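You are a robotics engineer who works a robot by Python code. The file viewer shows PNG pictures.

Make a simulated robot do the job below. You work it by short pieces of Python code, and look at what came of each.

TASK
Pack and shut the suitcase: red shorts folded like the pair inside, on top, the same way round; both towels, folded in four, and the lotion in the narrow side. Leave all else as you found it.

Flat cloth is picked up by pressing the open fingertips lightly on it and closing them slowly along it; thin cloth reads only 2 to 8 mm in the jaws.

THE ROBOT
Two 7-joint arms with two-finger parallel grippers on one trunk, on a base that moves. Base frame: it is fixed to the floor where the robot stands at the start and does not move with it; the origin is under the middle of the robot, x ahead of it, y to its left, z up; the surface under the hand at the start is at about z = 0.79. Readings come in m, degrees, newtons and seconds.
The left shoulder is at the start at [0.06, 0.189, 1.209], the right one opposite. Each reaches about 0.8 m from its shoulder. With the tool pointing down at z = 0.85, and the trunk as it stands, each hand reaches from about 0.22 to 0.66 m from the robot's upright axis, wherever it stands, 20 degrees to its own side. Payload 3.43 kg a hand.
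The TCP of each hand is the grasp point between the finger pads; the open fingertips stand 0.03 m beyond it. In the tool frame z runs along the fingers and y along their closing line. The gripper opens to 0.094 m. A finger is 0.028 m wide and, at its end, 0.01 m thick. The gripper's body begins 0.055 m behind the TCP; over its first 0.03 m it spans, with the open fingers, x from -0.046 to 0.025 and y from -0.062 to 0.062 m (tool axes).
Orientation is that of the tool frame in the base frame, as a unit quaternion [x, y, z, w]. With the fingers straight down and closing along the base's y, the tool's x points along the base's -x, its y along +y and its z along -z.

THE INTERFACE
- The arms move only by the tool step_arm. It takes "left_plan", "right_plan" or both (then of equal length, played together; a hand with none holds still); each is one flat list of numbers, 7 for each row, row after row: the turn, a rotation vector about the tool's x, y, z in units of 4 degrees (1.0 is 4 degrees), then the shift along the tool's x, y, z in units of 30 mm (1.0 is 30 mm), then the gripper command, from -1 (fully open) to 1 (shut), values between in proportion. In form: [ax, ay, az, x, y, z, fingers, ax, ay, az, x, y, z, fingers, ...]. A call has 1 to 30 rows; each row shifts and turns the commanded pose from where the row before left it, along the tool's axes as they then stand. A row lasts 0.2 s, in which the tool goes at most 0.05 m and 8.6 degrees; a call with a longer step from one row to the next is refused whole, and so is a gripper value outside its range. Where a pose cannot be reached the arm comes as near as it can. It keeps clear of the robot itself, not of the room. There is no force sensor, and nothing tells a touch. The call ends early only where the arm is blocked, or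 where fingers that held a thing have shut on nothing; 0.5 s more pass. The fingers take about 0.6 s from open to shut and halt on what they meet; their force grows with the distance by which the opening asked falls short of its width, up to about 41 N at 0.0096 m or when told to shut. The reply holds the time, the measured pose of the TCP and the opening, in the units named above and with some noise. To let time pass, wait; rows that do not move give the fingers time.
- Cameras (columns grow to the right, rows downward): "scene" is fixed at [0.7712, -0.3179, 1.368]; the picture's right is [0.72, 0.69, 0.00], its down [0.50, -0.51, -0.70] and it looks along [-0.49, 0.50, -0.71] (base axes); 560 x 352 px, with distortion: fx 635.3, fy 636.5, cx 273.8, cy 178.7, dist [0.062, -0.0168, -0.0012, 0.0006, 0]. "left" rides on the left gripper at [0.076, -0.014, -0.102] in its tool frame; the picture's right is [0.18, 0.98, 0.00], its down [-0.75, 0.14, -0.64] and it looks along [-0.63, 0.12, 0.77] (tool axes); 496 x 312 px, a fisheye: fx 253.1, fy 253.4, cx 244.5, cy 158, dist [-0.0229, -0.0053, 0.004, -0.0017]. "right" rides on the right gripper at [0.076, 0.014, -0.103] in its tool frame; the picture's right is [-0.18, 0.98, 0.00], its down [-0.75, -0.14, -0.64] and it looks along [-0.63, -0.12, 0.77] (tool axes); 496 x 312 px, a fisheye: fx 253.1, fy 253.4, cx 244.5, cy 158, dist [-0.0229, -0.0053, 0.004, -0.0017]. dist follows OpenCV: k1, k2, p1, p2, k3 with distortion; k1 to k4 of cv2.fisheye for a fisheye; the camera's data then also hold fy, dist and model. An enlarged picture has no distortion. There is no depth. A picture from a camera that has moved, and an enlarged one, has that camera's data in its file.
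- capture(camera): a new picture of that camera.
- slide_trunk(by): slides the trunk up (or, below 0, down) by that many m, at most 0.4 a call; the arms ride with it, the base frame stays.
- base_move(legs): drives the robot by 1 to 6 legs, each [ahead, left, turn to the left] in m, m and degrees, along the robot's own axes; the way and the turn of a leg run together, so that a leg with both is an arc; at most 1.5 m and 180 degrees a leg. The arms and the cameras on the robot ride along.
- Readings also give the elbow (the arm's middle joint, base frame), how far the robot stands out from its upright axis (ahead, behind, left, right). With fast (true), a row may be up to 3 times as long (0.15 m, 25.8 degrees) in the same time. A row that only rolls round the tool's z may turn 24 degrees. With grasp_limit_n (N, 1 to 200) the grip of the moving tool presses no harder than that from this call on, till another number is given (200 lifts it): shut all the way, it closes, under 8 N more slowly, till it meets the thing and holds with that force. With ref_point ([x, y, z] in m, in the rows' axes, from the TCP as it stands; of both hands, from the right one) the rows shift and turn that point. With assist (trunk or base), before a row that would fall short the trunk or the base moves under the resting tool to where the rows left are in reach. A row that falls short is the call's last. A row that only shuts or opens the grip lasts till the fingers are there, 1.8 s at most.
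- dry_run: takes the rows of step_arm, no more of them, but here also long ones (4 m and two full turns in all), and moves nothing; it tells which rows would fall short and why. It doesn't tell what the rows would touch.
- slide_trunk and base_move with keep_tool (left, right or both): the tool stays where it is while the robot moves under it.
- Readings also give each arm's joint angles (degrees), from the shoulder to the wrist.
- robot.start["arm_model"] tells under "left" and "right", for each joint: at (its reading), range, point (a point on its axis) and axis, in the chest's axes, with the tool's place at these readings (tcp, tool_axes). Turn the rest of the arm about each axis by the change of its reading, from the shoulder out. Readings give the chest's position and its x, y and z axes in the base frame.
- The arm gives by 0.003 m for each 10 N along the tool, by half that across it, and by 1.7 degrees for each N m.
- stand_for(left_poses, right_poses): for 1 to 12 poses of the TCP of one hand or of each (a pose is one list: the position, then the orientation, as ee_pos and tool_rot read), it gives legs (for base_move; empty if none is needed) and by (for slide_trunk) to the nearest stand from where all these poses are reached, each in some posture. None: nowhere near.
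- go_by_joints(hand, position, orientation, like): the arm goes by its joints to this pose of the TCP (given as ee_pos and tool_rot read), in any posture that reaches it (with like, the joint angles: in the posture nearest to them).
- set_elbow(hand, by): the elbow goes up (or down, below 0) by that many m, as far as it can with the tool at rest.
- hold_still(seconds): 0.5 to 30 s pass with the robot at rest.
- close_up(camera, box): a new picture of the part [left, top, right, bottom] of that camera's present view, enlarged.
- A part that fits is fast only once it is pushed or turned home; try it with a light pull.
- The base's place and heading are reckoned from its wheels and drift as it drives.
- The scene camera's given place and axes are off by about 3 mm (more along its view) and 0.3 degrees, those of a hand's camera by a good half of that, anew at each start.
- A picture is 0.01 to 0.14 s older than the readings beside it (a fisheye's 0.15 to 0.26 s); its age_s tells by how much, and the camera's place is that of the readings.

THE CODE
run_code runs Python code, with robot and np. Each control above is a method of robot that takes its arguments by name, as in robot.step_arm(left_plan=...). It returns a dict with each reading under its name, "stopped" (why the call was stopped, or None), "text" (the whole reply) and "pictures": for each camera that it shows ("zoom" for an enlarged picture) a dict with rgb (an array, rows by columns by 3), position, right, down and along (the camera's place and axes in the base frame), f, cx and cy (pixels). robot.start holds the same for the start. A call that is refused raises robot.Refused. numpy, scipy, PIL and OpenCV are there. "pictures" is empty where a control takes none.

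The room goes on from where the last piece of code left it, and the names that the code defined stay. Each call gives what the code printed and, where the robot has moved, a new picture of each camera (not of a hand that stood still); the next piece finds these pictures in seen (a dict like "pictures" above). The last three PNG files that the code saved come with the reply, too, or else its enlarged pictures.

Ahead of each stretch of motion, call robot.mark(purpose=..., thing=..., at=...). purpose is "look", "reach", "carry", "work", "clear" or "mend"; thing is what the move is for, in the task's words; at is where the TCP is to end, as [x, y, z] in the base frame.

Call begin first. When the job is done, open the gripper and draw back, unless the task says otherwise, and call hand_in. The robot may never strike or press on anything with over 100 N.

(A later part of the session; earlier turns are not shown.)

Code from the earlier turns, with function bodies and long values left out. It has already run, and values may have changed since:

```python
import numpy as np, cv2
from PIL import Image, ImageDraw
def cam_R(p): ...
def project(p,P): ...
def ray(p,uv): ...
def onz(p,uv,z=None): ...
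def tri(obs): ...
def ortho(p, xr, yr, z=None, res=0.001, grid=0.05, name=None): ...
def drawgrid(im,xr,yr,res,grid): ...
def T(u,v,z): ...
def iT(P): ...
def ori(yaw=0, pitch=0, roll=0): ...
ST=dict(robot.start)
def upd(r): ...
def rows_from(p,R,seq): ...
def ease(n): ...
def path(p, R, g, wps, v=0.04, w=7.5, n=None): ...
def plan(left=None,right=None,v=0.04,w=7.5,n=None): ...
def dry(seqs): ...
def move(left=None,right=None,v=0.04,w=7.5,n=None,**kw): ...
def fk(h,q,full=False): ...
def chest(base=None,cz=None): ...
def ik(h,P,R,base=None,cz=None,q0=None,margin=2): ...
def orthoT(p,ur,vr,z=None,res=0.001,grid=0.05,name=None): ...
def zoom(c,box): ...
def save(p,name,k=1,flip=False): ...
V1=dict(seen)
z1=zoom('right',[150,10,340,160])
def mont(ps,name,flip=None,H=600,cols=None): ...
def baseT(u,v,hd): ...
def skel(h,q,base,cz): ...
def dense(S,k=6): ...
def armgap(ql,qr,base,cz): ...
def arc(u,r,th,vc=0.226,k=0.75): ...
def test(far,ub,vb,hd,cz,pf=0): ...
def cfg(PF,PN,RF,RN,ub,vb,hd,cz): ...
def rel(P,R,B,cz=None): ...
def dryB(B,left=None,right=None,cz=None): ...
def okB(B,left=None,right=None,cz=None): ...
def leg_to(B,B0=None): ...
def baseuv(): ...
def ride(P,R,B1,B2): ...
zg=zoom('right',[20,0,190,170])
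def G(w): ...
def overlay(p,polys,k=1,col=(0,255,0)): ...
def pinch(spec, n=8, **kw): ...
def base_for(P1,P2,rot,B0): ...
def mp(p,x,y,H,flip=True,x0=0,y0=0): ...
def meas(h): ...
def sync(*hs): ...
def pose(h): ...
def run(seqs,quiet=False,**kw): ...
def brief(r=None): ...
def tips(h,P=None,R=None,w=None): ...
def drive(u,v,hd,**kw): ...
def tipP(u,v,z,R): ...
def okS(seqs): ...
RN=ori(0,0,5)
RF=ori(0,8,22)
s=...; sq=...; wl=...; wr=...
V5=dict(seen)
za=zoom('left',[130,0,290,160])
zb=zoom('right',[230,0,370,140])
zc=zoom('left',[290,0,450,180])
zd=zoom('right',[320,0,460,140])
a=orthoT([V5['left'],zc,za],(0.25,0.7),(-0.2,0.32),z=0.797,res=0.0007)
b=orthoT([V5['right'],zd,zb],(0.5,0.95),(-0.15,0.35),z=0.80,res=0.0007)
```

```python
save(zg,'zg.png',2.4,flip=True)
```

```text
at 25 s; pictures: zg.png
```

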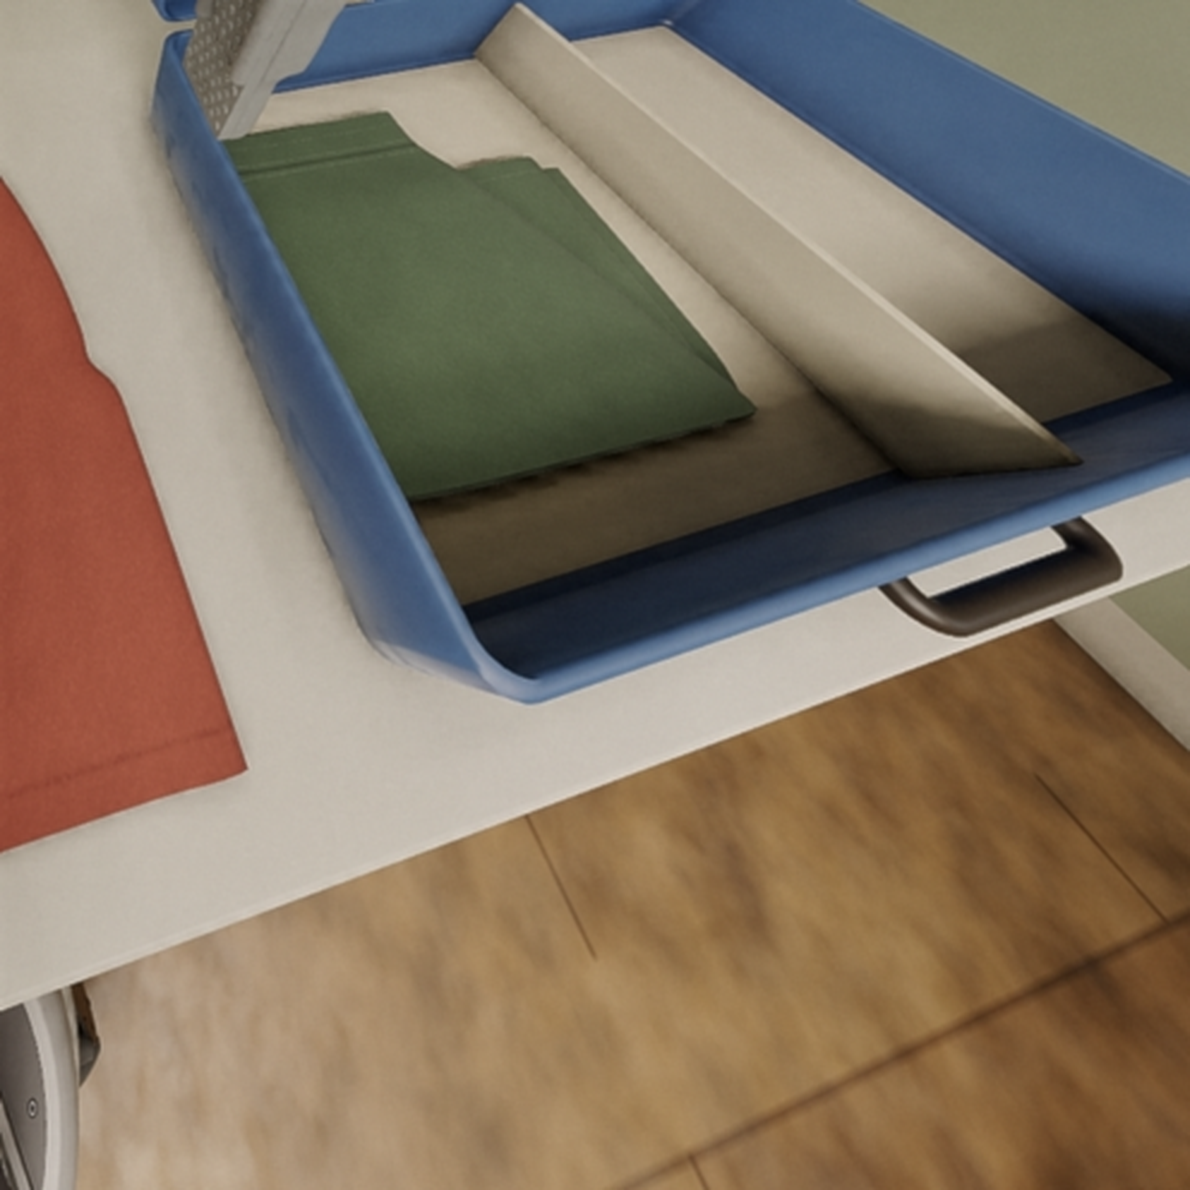

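```python
def tr(a,b):
    X,e=tri([a,b]); return iT(X).round(4),e
A=lambda x,y:(z1,mp(z1,x,y,992)); Bq=lambda x,y:(zg,mp(zg,x,y,1190)); C=lambda x,y:(V1['right'],mp(V1['right'],x,y,936))
print('waist corner',tr(A(493,152),Bq(387,112)))
print('hem up',tr(A(708,212),Bq(529,157)))
print('hem low',tr(A(750,227),Bq(557,168)))
print('crease R',tr(A(867,587),Bq(755,409)))
print('divider foot back',tr(A(699,52),Bq(474,56)))
print('divider top back',tr(C(905,346),Bq(519,3)))
print('divider top front',tr(C(1140,725),Bq(1081,461)))
print('crease L',iT(onz(*A(167,777),0.812)))
for z in (0.80,): print('floor',iT(onz(*Bq(668,26),z)),iT(onz(*Bq(1170,380),z)),iT(onz(*Bq(905,474),z)),iT(onz(*Bq(465,606),z)))
for z in (0.912,): print('rim',iT(onz(*Bq(520,700),z)),iT(onz(*Bq(168,38),z)),iT(onz(*C(1402,588),z)),iT(onz(*C(448,925),z)))
```

```text
waist corner (array([ 0.6455, -0.4101,  0.8018]), [0.0008, 0.0008])
hem up (array([ 0.5739, -0.5092,  0.7995]), [0.0008, 0.0008])
hem low (array([ 0.5596, -0.5271,  0.7976]), [0.0007, 0.0007])
crease R (array([ 0.3737, -0.4908,  0.8059]), [0.0015, 0.0015])
divider foot back (array([ 0.6966, -0.5563,  0.797 ]), [0.0019, 0.0019])
divider top back (array([ 0.6991, -0.5607,  0.8739]), [0.0016, 0.0016])
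divider top front (array([ 0.331 , -0.5465,  0.8871]), [0.0042, 0.0042])
crease L [ 0.378353   -0.21770011  0.812     ]
floor [ 0.69336498 -0.80840337  0.8       ] [ 0.3335968  -0.79892444  0.8       ] [ 0.3288356  -0.55324688  0.8       ] [ 0.3306286  -0.23660764  0.8       ]
rim [ 0.31972042 -0.18126211  0.912     ] [ 0.69123205 -0.17607979  0.912     ] [ 0.31995612 -0.79560797  0.912     ] [ 0.32575418 -0.18519909  0.912     ]
at 25 s; pictures: none, as the robot has not moved
```

```python
B0=ST['robot x, y, heading']; BG=baseT(0.085,0.06,0); BP=baseT(0.085,-0.382,0)
RL,RR=ori(-90),ori(90)
pl,pr=ride(T(0.507,0.19,0.95),RL,BG,B0),ride(T(0.507,-0.025,0.95),RR,BG,B0)
print(iT(pl[0]),iT(pr[0]))
sq=plan(left=[(pl[0],pl[1],G(0.062))],right=[(pr[0],pr[1],G(0.062))],w=8); print(okS(sq),len(sq['left']))
print('G',okB(BG,left=[(T(0.507,0.19,z),RL) for z in(0.95,0.82,0.95,1.09)],right=[(T(0.507,-0.025,z),RR) for z in(0.95,0.82,0.95,1.09)]))
UZ=[(0.507,1.21),(0.60,1.18),(0.66,1.09),(0.53,0.96),(0.40,0.85),(0.40,1.0)]
for cz in (1.33,1.36):
  print('P',okB(BP,left=[(T(u,-0.252,z),RL) for u,z in UZ],right=[(T(u,-0.467,z),RR) for u,z in UZ],cz=cz))
  print('P',okB(baseT(0.115,-0.382,0),left=[(T(u,-0.252,z),RL) for u,z in UZ],right=[(T(u,-0.467,z),RR) for u,z in UZ],cz=cz))
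```

```text
[0.3684001  0.17472571 0.95      ] [0.53512455 0.03897609 0.95      ]
OK 19
G OK
P OK
P OK
P OK
P OK
at 25 s; pictures: scene
```

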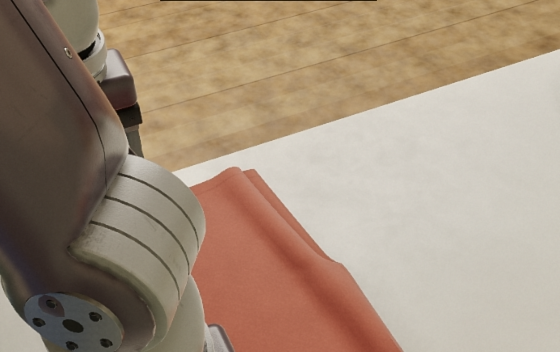

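```python
pl,pr=ride(T(0.507,0.19,0.97),ori(-70),BG,B0),ride(T(0.507,-0.035,0.97),ori(15),BG,B0)
sq=plan(left=[(pl[0],pl[1],G(0.062))],right=[(pr[0],pr[1],G(0.062))],w=8); s=okS(sq); print(s,len(sq['left']))
if s=='OK':
    robot.mark(purpose='reach',thing='red shorts, crease line',at=list(map(float,T(0.507,-0.025,0.825))))
    run(sq); r=drive(0.085,0.06,0)
    if not r['stopped']:
        sq=plan(left=[(T(0.507,0.19,0.875),RL,None)],right=[(T(0.507,-0.025,0.875),RR,None)],w=8); s=okS(sq); print(s)
        if s=='OK': run(sq)
brief()
```

```text
OK 10
left err mm [-0.9  1.5 -0.4] deg 0.26 uvz [0.3675 0.1762 0.9696] open 0.0617
right err mm [-0.1  0.3  0.6] deg 0.33 uvz [0.5428 0.0329 0.9706] open 0.0616
leg [ 2.1000e-02  3.2700e-01 -5.0847e+01] now [0.0825, 0.0633, np.float64(0.85)] dt 3.1 stopped None
OK
left err mm [-0.5 -0.1 -0.3] deg 0.24 uvz [0.5065 0.1899 0.8747] open 0.0617
right err mm [-0.7 -0.4 -0.7] deg 0.2 uvz [ 0.5063 -0.0254  0.8743] open 0.0616
left uvz [0.5065 0.1899 0.8747] open 0.0617 J [-10.7, 63.0, -7.6, 115.5, 0.8, 9.0, -81.0]
right uvz [ 0.5063 -0.0254  0.8743] open 0.0616 J [-14.5, 51.9, 14.6, 102.1, 0.5, 11.4, -75.3]
t 33.9 base [0.0824, 0.0632, np.float64(0.85)] chest z 1.2086 stopped None
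at 34 s; pictures: scene, right, left
```

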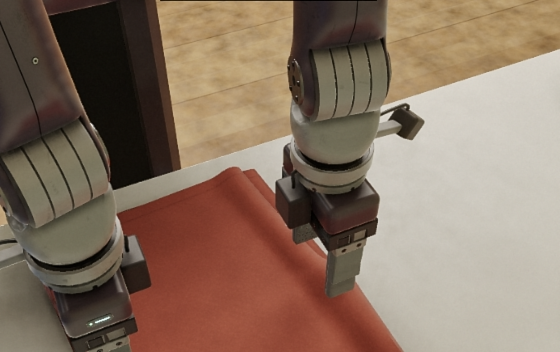

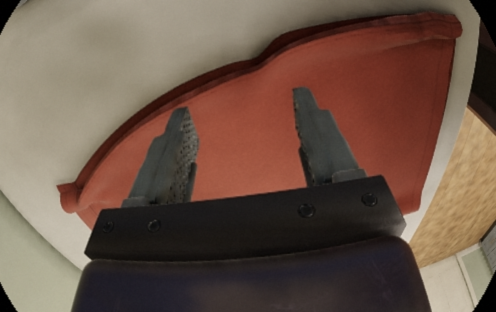

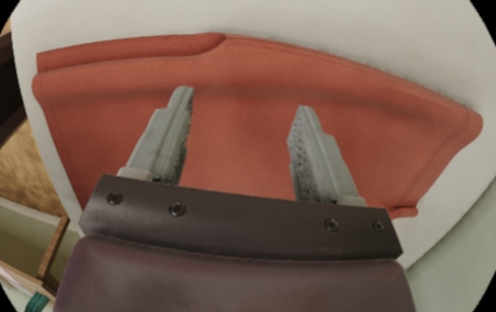

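```python
V6=dict(seen)
za=zoom('left',[160,10,320,170]); zb=zoom('right',[160,10,320,170])
a=orthoT([V6['left'],za],(0.25,0.85),(0.0,0.3),z=0.80,res=0.0008)
b=orthoT([V6['right'],zb],(0.25,0.85),(-0.14,0.16),z=0.797,res=0.0008)
ia=overlay(za,tips('left',T(0.507,0.19,0.824)),1.5,(0,255,255)); ib=overlay(zb,tips('right',T(0.507,-0.025,0.824)),1.5,(0,255,255))
Image.fromarray(np.hstack([a,b])).save('o1.png'); mont([ia,ib],'m1.png',[1,1],H=600)
```

```text
at 34 s; pictures: o1.png, m1.png
```

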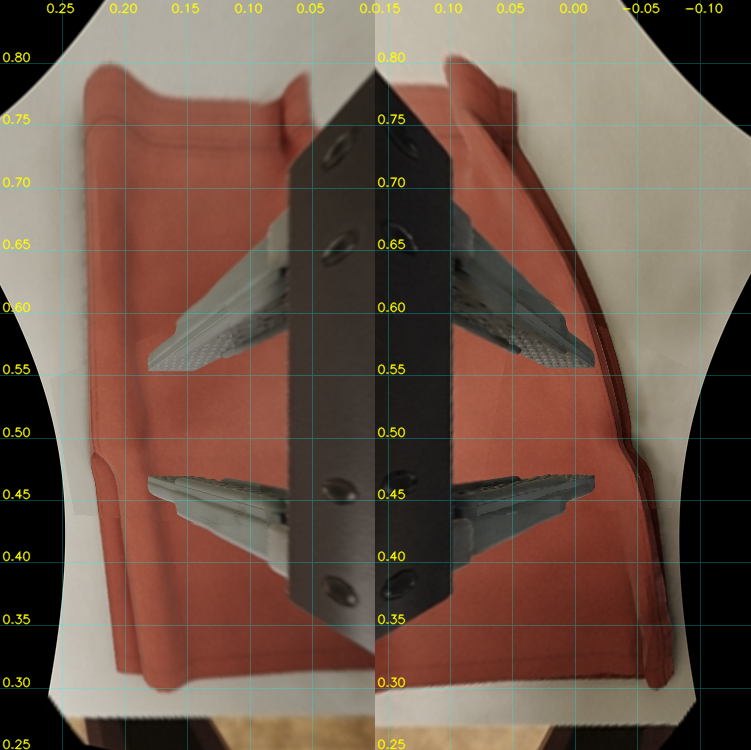

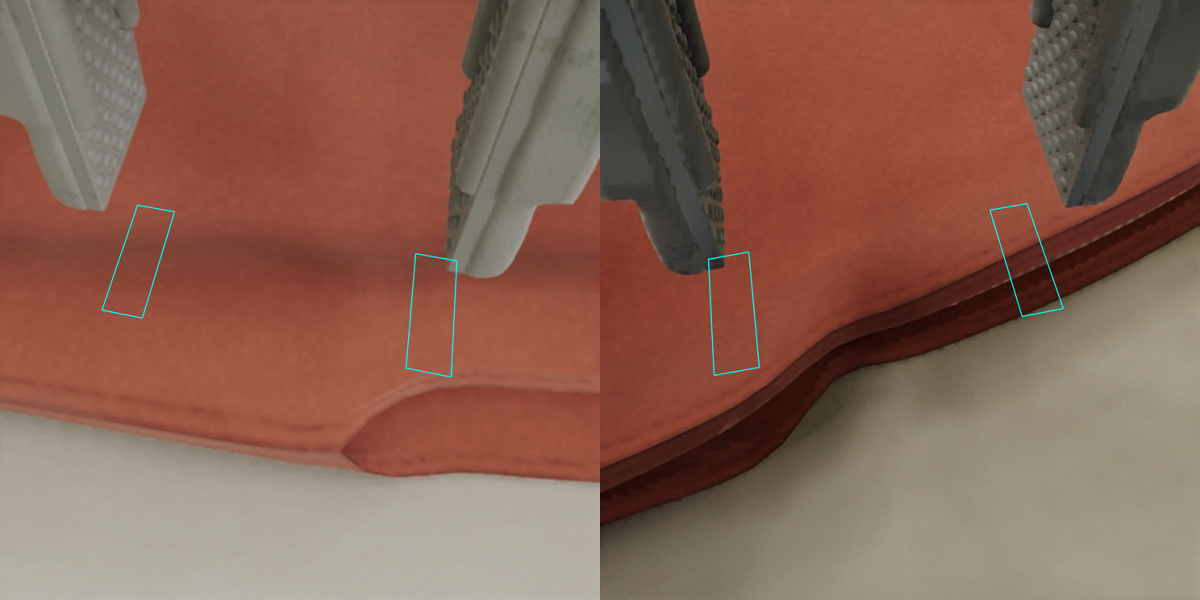

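```python
r=move(left=[(T(0.508,0.192,0.845),RL,None),(T(0.508,0.192,0.819),RL,None)],right=[(T(0.508,-0.014,0.845),RR,None),(T(0.508,-0.014,0.819),RR,None)],v=0.014)
```

```text
left err mm [-0.9 -0.1  2.9] deg 0.25 uvz [0.5071 0.1919 0.8219] open 0.0617
right err mm [-0.6  0.2  6. ] deg 0.33 uvz [ 0.5074 -0.0138  0.825 ] open 0.0615
at 35 s; pictures: scene, right, left
```

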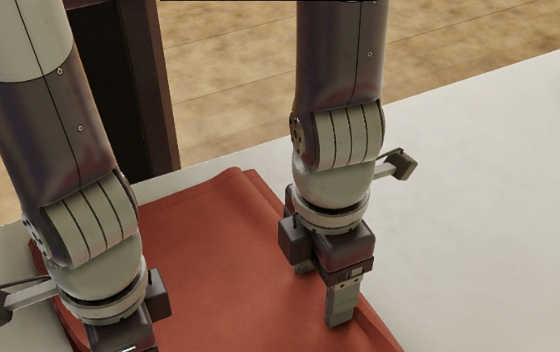

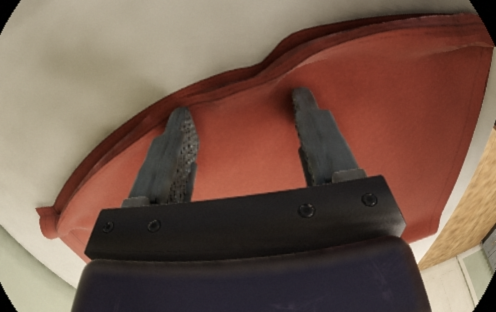

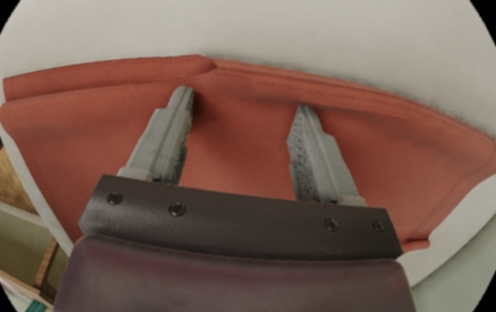

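```python
r=pinch({'left':T(0,0,0),'right':T(0,0,0.0025)},n=10)
za=zoom('left',[170,20,320,170]); zb=zoom('right',[170,20,320,170]); mont([za,zb],'m1.png',[1,1],H=700)
```

```text
left err mm [ 0.6 -0.9  4.1] deg 0.4 uvz [0.5086 0.1911 0.8231] open 0.0086
right err mm [-0.2  1.   3.6] deg 0.22 uvz [ 0.5078 -0.013   0.8251] open 0.0094
at 38 s; pictures: scene, right, left, m1.png
```

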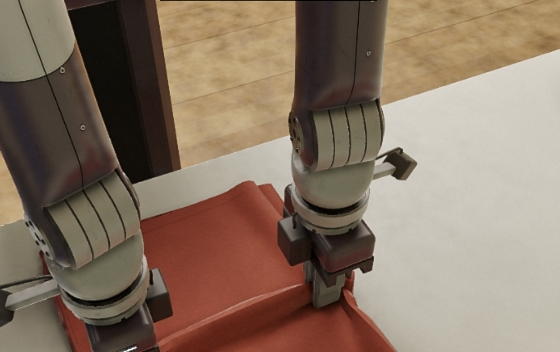

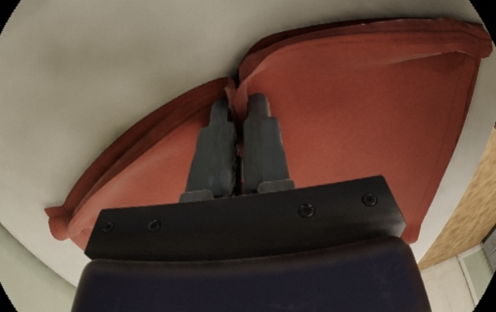

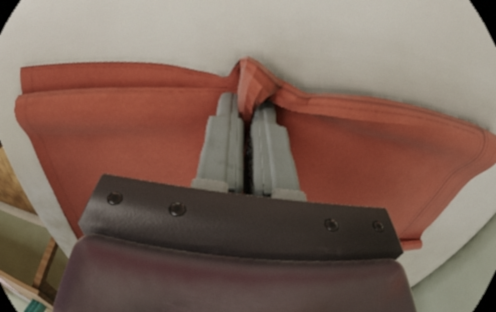

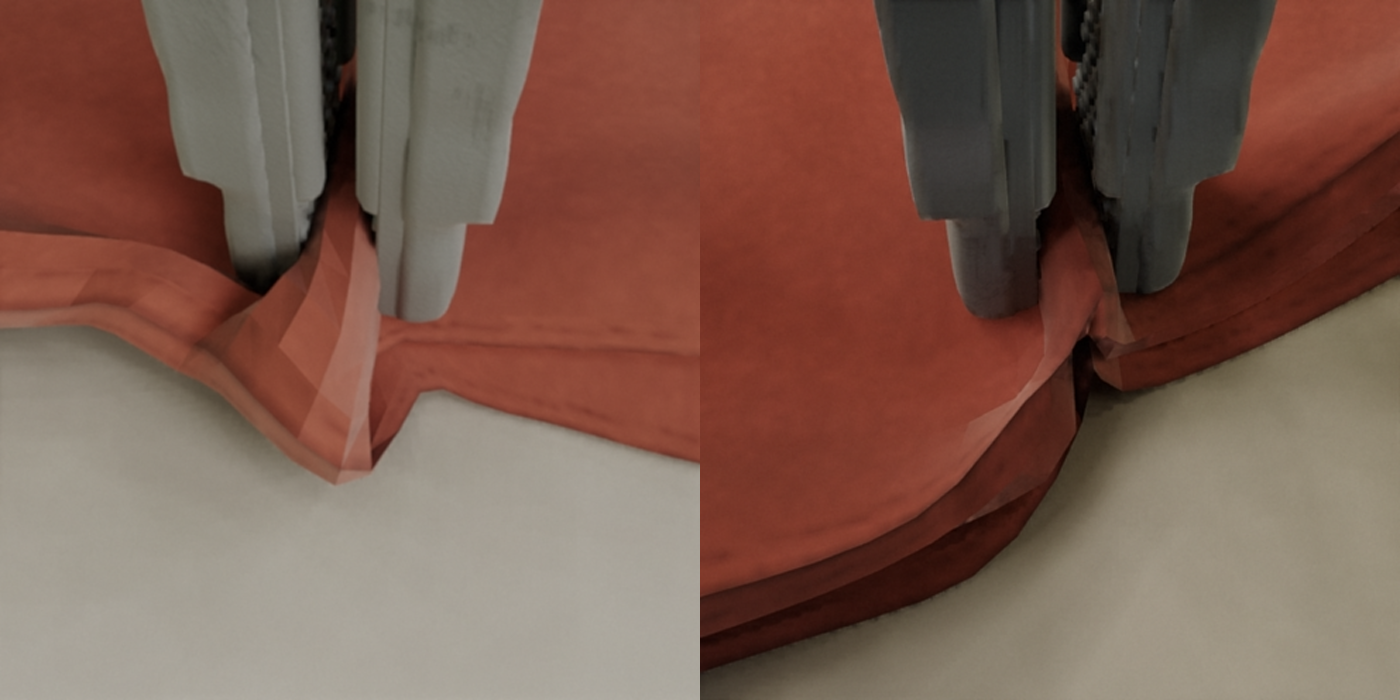

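```python
robot.mark(purpose='carry',thing='red shorts, folded, onto the green pair',at=list(map(float,T(0.40,-0.46,0.85))))
r=move(left=[(T(0.508,0.193,0.93),RL,None)],right=[(T(0.508,-0.015,0.93),RR,None)],v=0.025)
za=zoom('left',[150,10,340,170]); zb=zoom('right',[150,10,340,170]); mont([za,zb],'m1.png',[1,1],H=600)
```

```text
left err mm [ 0.3 -0.7 -0.8] deg 0.36 uvz [0.5083 0.1923 0.9292] open 0.0083
right err mm [-0.2  1.  -1.4] deg 0.27 uvz [ 0.5078 -0.014   0.9286] open 0.0087
at 40 s; pictures: scene, right, left, m1.png
```

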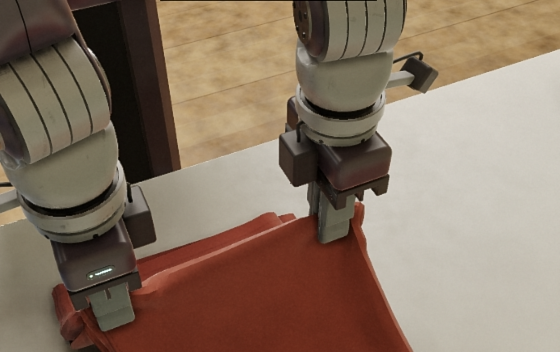

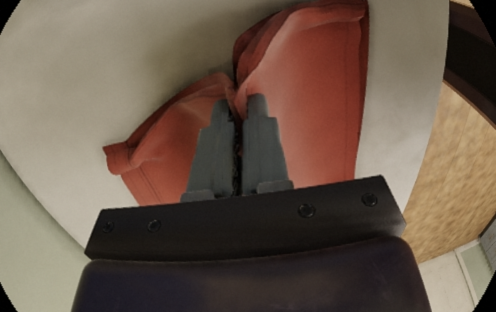

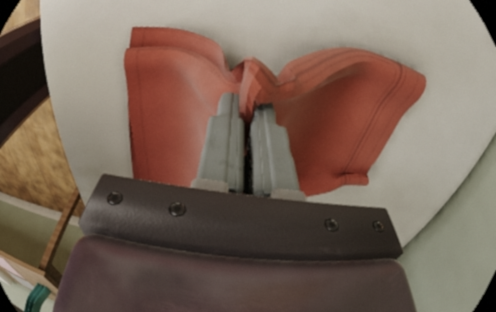

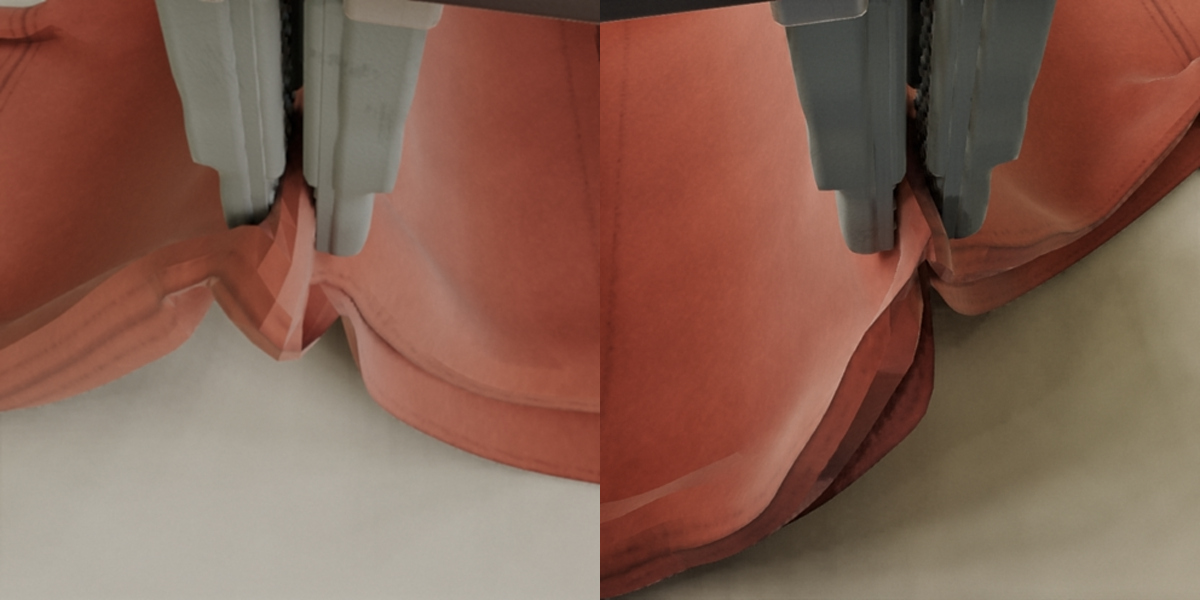

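```python
def trunk(by,**kw):
    r=upd(robot.slide_trunk(by=float(by),**kw)); sync(); print('trunk',ST['chest position'][2],'stopped',r['stopped']); return r
r=move(left=[(T(0.508,0.193,1.09),RL,None)],right=[(T(0.508,-0.015,1.09),RR,None)],v=0.035)
trunk(0.13); brief()
```

```text
left err mm [ 0.5 -1.1 -0.7] deg 0.42 uvz [0.5085 0.1919 1.0893] open 0.0083
right err mm [ 0.6  1.  -1.7] deg 0.58 uvz [ 0.5086 -0.014   1.0883] open 0.0086
trunk 1.3388 stopped None
left uvz [0.5082 0.1918 1.219 ] open 0.0083 J [-10.2, 32.7, -13.4, 121.1, 0.5, 39.5, -80.8]
right uvz [ 0.5092 -0.0141  1.2183] open 0.0086 J [-15.9, 25.3, 2.7, 111.1, 0.6, 40.6, -73.8]
t 43.8 base [0.0824, 0.0632, np.float64(0.85)] chest z 1.3388 stopped None
at 44 s; pictures: scene, right, left
```

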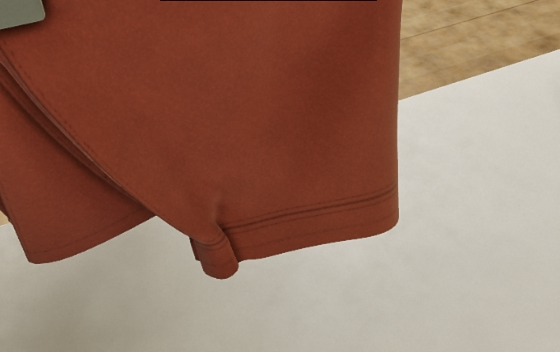

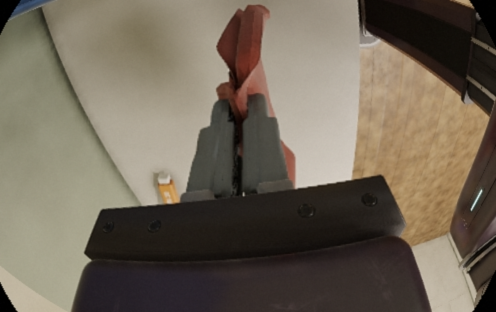

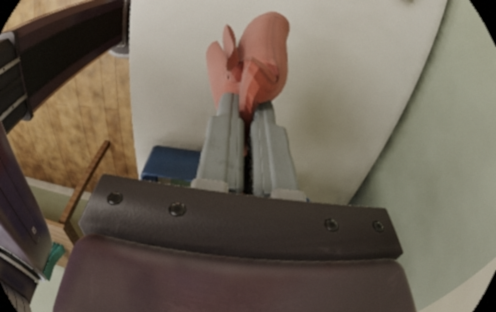

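```python
def onu(p,uv,u):
    d=iT(ray(p,uv)); o=iT(p['position']); return (o+d*((u-o[0])/d[:,0])[:,None]).squeeze()
def onv(p,uv,v):
    d=iT(ray(p,uv)); o=iT(p['position']); return (o+d*((v-o[1])/d[:,1])[:,None]).squeeze()
V7=dict(seen)
print('waist L',onu(V7['scene'],(397,222),0.52),onu(V7['scene'],(397,222),0.535))
print('waist curl',onu(V7['scene'],(220,279),0.53),'hem R',onu(V7['scene'],(30,262),0.50))
print(tr((V7['scene'],(398,218)),(V7['left'],(275,13))), tr((V7['scene'],(29,261)),(V7['right'],(256,6))))
za=zoom('left',[180,0,320,130]); zb=zoom('right',[180,0,320,130]); zc=zoom('scene',[160,190,280,290]); mont([za,zb,zc],'m1.png',[1,1,0],H=500)
```

```text
waist L [0.52       0.25668161 0.89715654] [0.535      0.24333169 0.91966018]
waist curl [0.53       0.06994044 0.92697203] hem R [ 0.5        -0.06325512  0.99016691]
(array([0.547 , 0.2314, 0.944 ]), [0.0011, 0.0011]) (array([ 0.4874, -0.0597,  0.9795]), [0.0054, 0.0054])
at 45 s; pictures: m1.png
```

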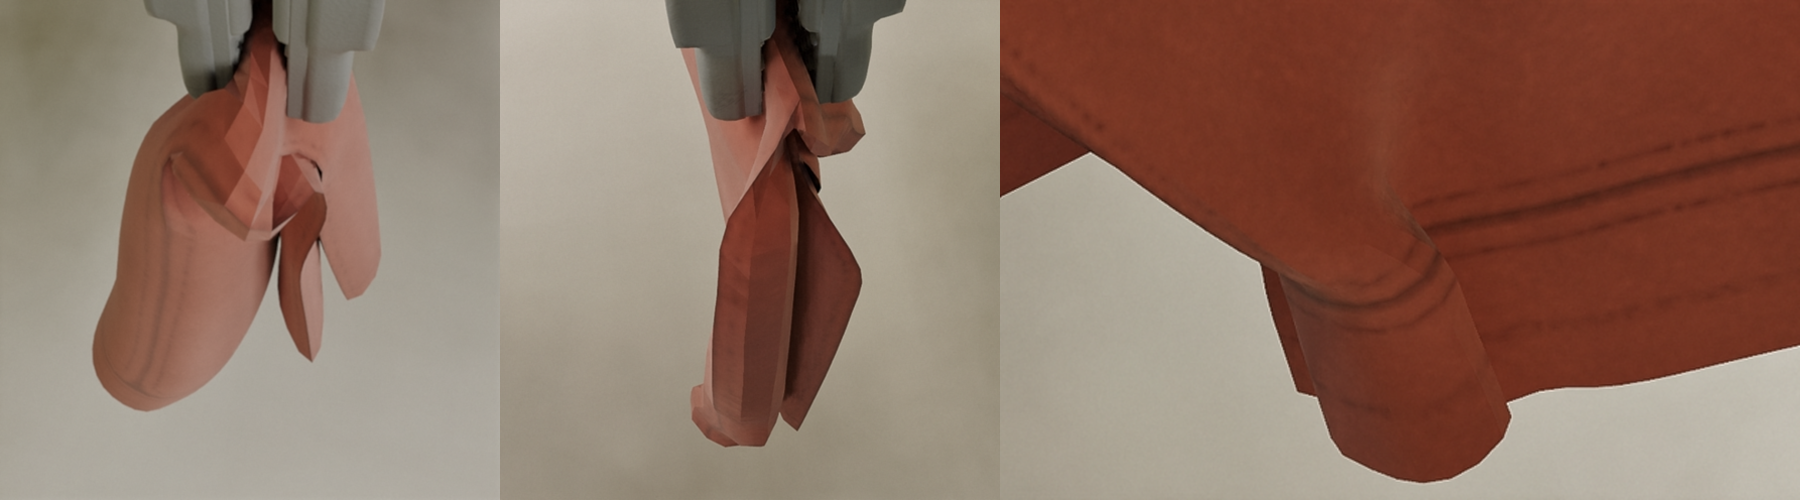

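```python
r=drive(0.105,-0.387,0.85); brief()
```

```text
leg [ 0.016 -0.45   0.003] now [0.1005, -0.3833, np.float64(0.15)] dt 4.6 stopped None
left uvz [ 0.5278 -0.2602  1.2196] open 0.0083 J [-10.3, 32.6, -13.5, 121.1, 0.5, 39.6, -80.8]
right uvz [ 0.5263 -0.4658  1.2189] open 0.0086 J [-15.9, 25.2, 2.7, 111.2, 0.7, 40.7, -73.8]
t 48.4 base [0.1005, -0.3833, np.float64(0.15)] chest z 1.3387 stopped None
at 48 s; pictures: scene, right, left
```

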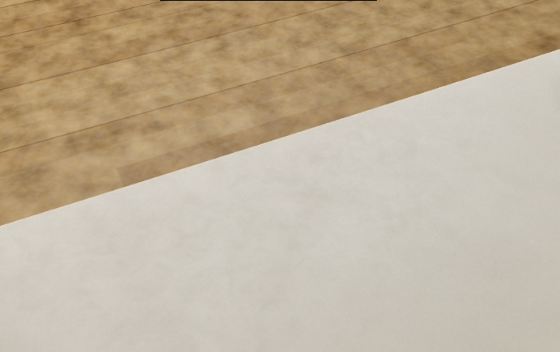

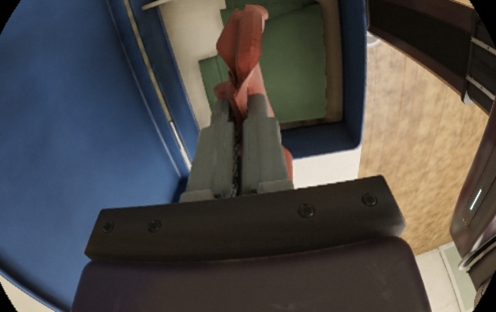

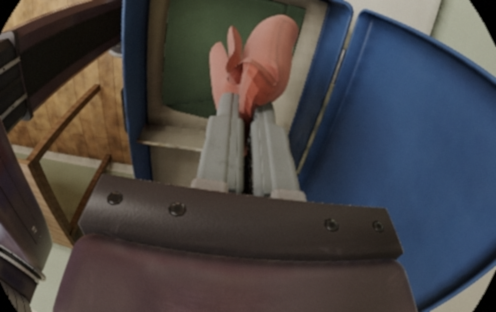

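```python
V8=dict(seen)
za=zoom('left',[140,0,330,170]); zb=zoom('right',[180,0,370,170])
a=orthoT([V8['left'],za],(0.22,0.80),(-0.68,-0.10),z=0.802,res=0.0008)
b=orthoT([V8['right'],zb],(0.22,0.80),(-0.68,-0.10),z=0.802,res=0.0008)
Image.fromarray(np.hstack([a,b])).save('o1.png')
```

```text
at 50 s; pictures: o1.png
```

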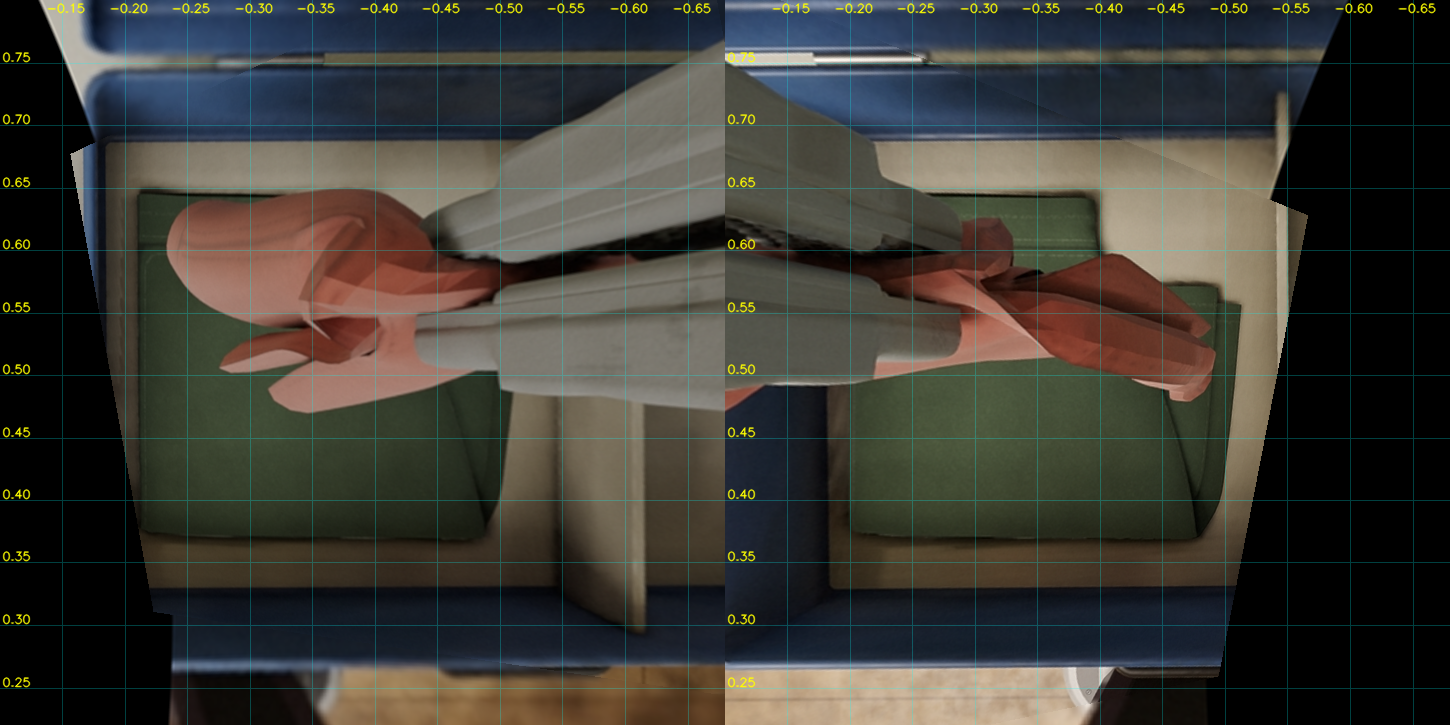

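```python
UZ=[(0.60,1.175),(0.634,1.105),(0.630,1.082),(0.58,1.04),(0.50,0.962),(0.425,0.885),(0.402,0.856)]
sq=plan(left=[(T(u,-0.245,z),RL,None) for u,z in UZ],right=[(T(u,-0.452,z),RR,None) for u,z in UZ],v=0.022); s=okS(sq); print(s,len(sq['left']))
if s=='OK':
    run(sq); brief()
```

```text
OK 25
left err mm [-0.8  0.6  1.1] deg 0.34 uvz [ 0.4012 -0.2444  0.8571] open 0.0085
right err mm [-0.9  1.8  2.3] deg 0.23 uvz [ 0.4011 -0.4502  0.8583] open 0.0089
left uvz [ 0.4012 -0.2444  0.8571] open 0.0085 J [-12.0, 77.9, 16.2, 107.5, -0.5, -21.8, -78.3]
right uvz [ 0.4011 -0.4502  0.8583] open 0.0089 J [-26.7, 69.9, 29.3, 95.2, -0.5, -14.5, -62.6]
t 55.6 base [0.1005, -0.3832, np.float64(0.15)] chest z 1.3391 stopped None
at 56 s; pictures: scene, right, left
```

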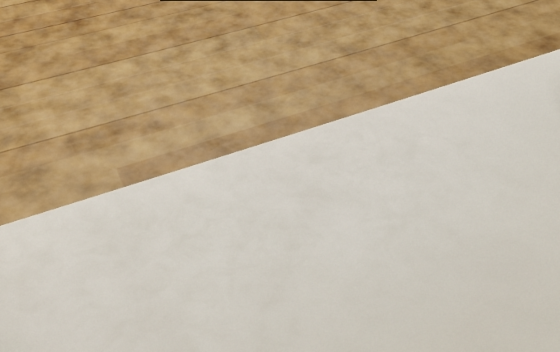

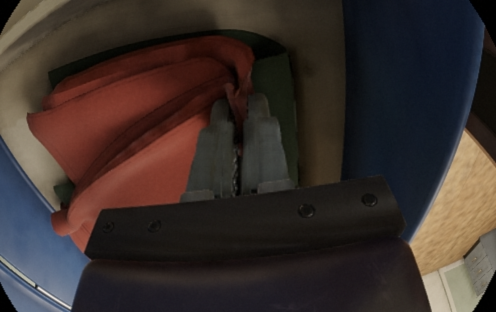

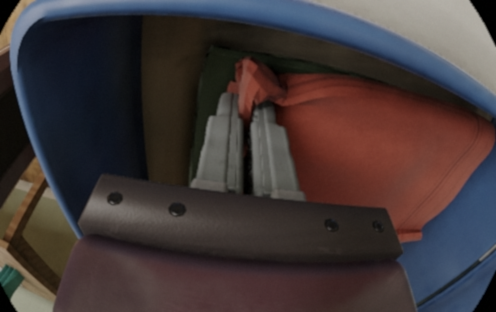

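```python
V9=dict(seen)
def gam(im,g=0.7): return np.clip(255*(im/255.)**g,0,255).astype(np.uint8)
zb=zoom('right',[20,20,300,250])
a=orthoT([V9['left']],(0.28,0.76),(-0.45,-0.12),z=0.815,res=0.0007)
b=orthoT([V9['right'],zb],(0.28,0.76),(-0.6,-0.25),z=0.81,res=0.0007)
Image.fromarray(gam(np.hstack([a,b]))).save('o1.png'); save(gam(zb['rgb']),'m1.png',1.6,flip=True)
```

```text
at 59 s; pictures: o1.png, m1.png
```

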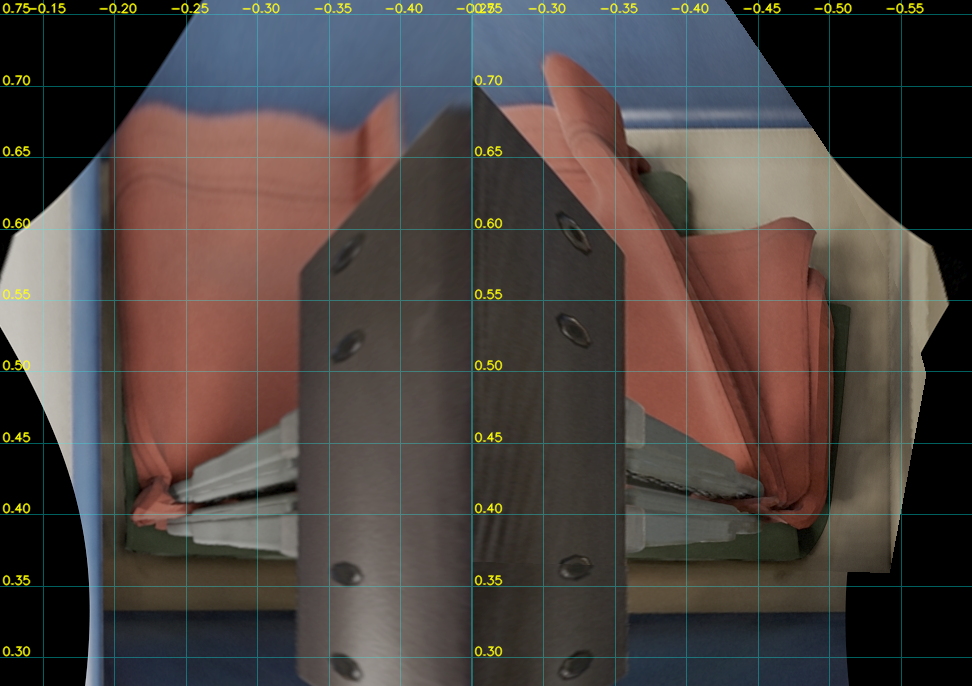

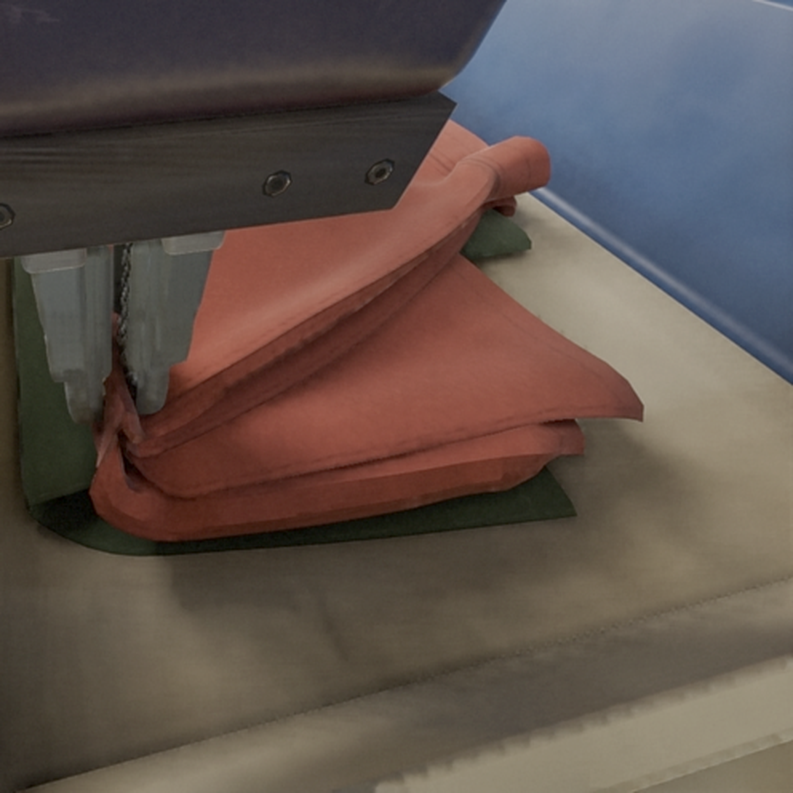

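```python
def rel_path(v,R,yaw,v2):
    return [(T(0.398,v,0.859),R,G(0.03)),(T(0.385,v,0.868),R,G(0.036)),(T(0.378,v,0.90),R,G(0.04)),(T(0.38,v,0.96),R,G(0.05))]
a=plan(left=rel_path(-0.245,RL,0,0),right=rel_path(-0.452,RR,0,0),v=0.012,n=9)
b={'left':path(*a['left'][-1],[(T(0.40,-0.17,1.10),ori(0),G(0.06))],w=8,n=13),'right':path(*a['right'][-1],[(T(0.40,-0.44,1.10),ori(0),G(0.06))],w=8,n=13)}
sq={h:a[h]+b[h] for h in a}; s=okS(sq); print(s)
if s=='OK':
    robot.mark(purpose='clear',thing='red shorts',at=list(map(float,T(0.40,-0.44,1.10))))
    run(sq); brief()
    V10=dict(seen); zb=zoom('right',[150,0,400,190]); za=zoom('left',[40,0,260,190])
    b=orthoT([V10['right'],zb],(0.28,0.76),(-0.65,-0.12),z=0.815,res=0.0007); a=orthoT([V10['left'],za],(0.28,0.76),(-0.65,-0.12),z=0.815,res=0.0007)
    Image.fromarray(gam(np.hstack([a,b]),0.8)).save('o1.png')
```

```text
OK
left err mm [-0.5  2.  -0.6] deg 0.16 uvz [ 0.3995 -0.168   1.0994] open 0.0585
right err mm [-1.   1.2  0.2] deg 0.43 uvz [ 0.399  -0.4388  1.1002] open 0.0583
left uvz [ 0.3995 -0.168   1.0994] open 0.0585 J [5.8, 26.7, 15.2, 137.8, 3.9, 0.4, -10.2]
right uvz [ 0.399  -0.4388  1.1002] open 0.0583 J [-29.0, 28.7, 13.8, 131.8, 1.5, 5.8, 27.7]
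t 68.8 base [0.1005, -0.3832, np.float64(0.15)] chest z 1.3384 stopped None
at 69 s; pictures: scene, right, left, o1.png
```

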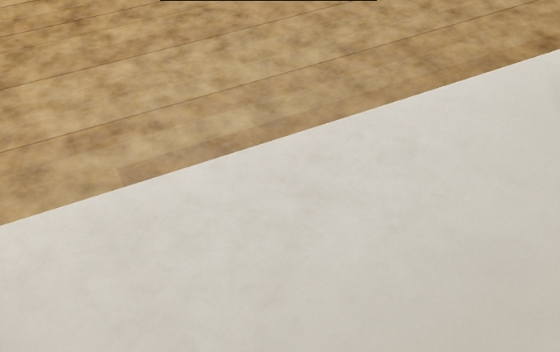

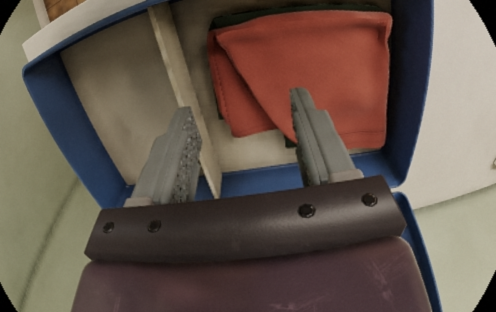

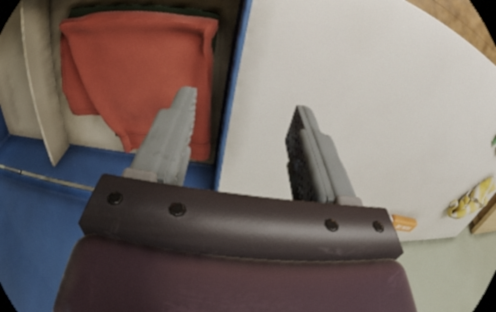

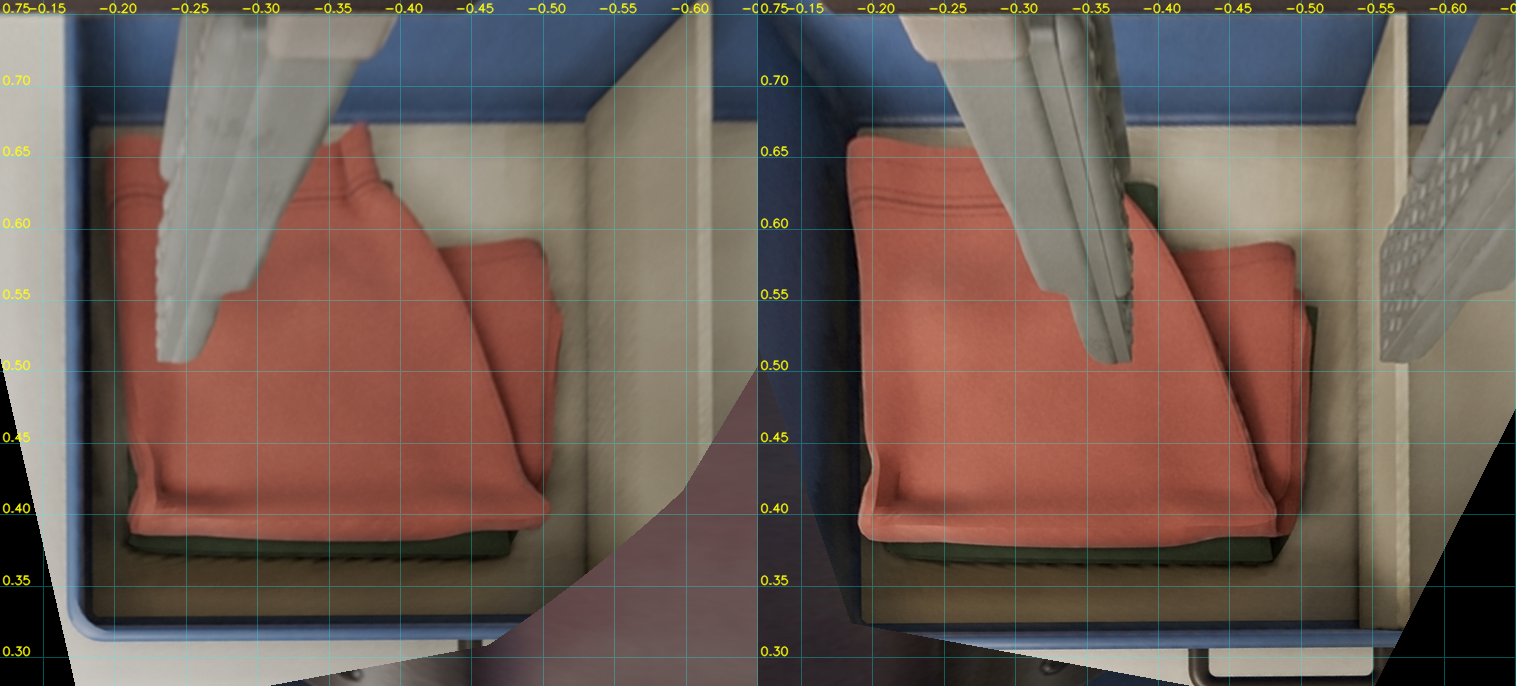

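```python
robot.mark(purpose='reach',thing='green towel, a corner',at=list(map(float,T(0.46,0.66,0.83))))
r=drive(0.0,0.55,0); brief()
V11=dict(seen)
za=zoom('left',[160,0,340,140]); zb=zoom('right',[330,0,480,150]); mont([za,zb],'m1.png',[1,1],H=900)
```

```text
leg [-0.099  0.933 -0.147] now [-0.0092, 0.5707, np.float64(0.95)] dt 5.3 stopped None
left uvz [0.2895 0.7874 1.0999] open 0.0585 J [5.8, 26.7, 15.2, 137.6, 4.0, 0.5, -10.2]
right uvz [0.291  0.517  1.1001] open 0.0583 J [-29.0, 28.8, 13.8, 131.8, 1.5, 5.8, 27.6]
t 74.1 base [-0.0092, 0.5707, np.float64(0.95)] chest z 1.3386 stopped None
at 74 s; pictures: scene, right, left, m1.png
```

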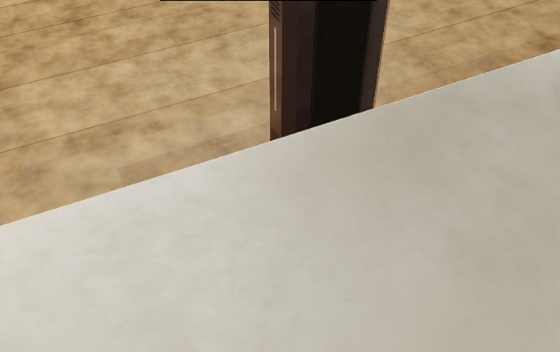

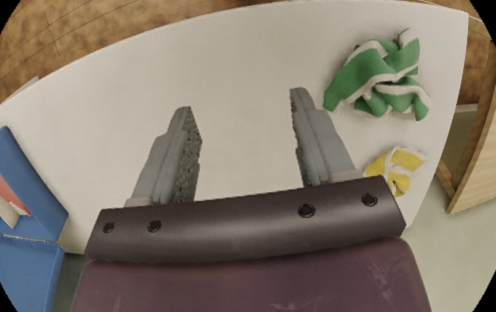

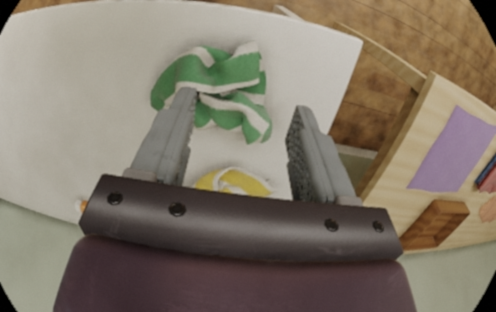

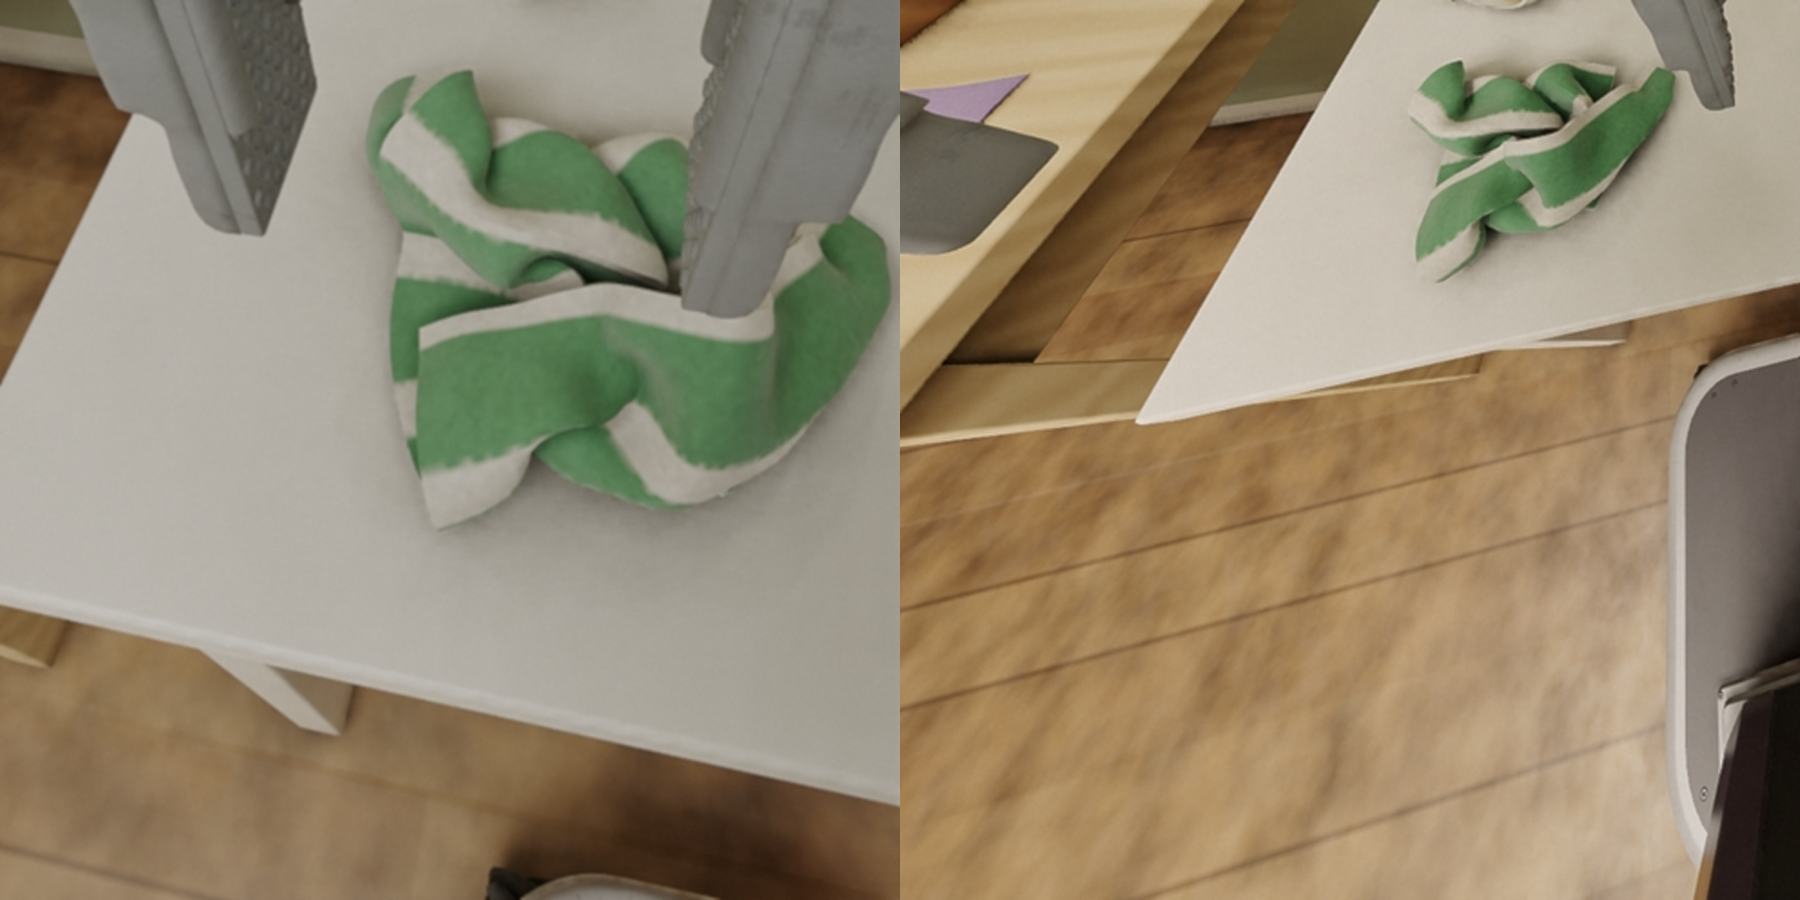

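```python
za=zoom('left',[146,30,276,150]); zb=zoom('right',[320,35,420,125]); zb2=zoom('right',[318,70,378,125]); za2=zoom('left',[146,60,206,120])
mont([za,zb],'m1.png',[1,1],H=900); mont([za2,zb2],'m2.png',[1,1],H=700)
print(iT(onz(V11['left'],(362,41),0.79)), iT(onz(V11['right'],(468,15),0.79)), iT(onz(V1['left'],(464,62),0.79)))
```

```text
[0.36683315 0.03247335 0.79      ] [0.36738905 0.03777106 0.79      ] [0.26128928 0.97825865 0.79      ]
at 74 s; pictures: m1.png, m2.png
```

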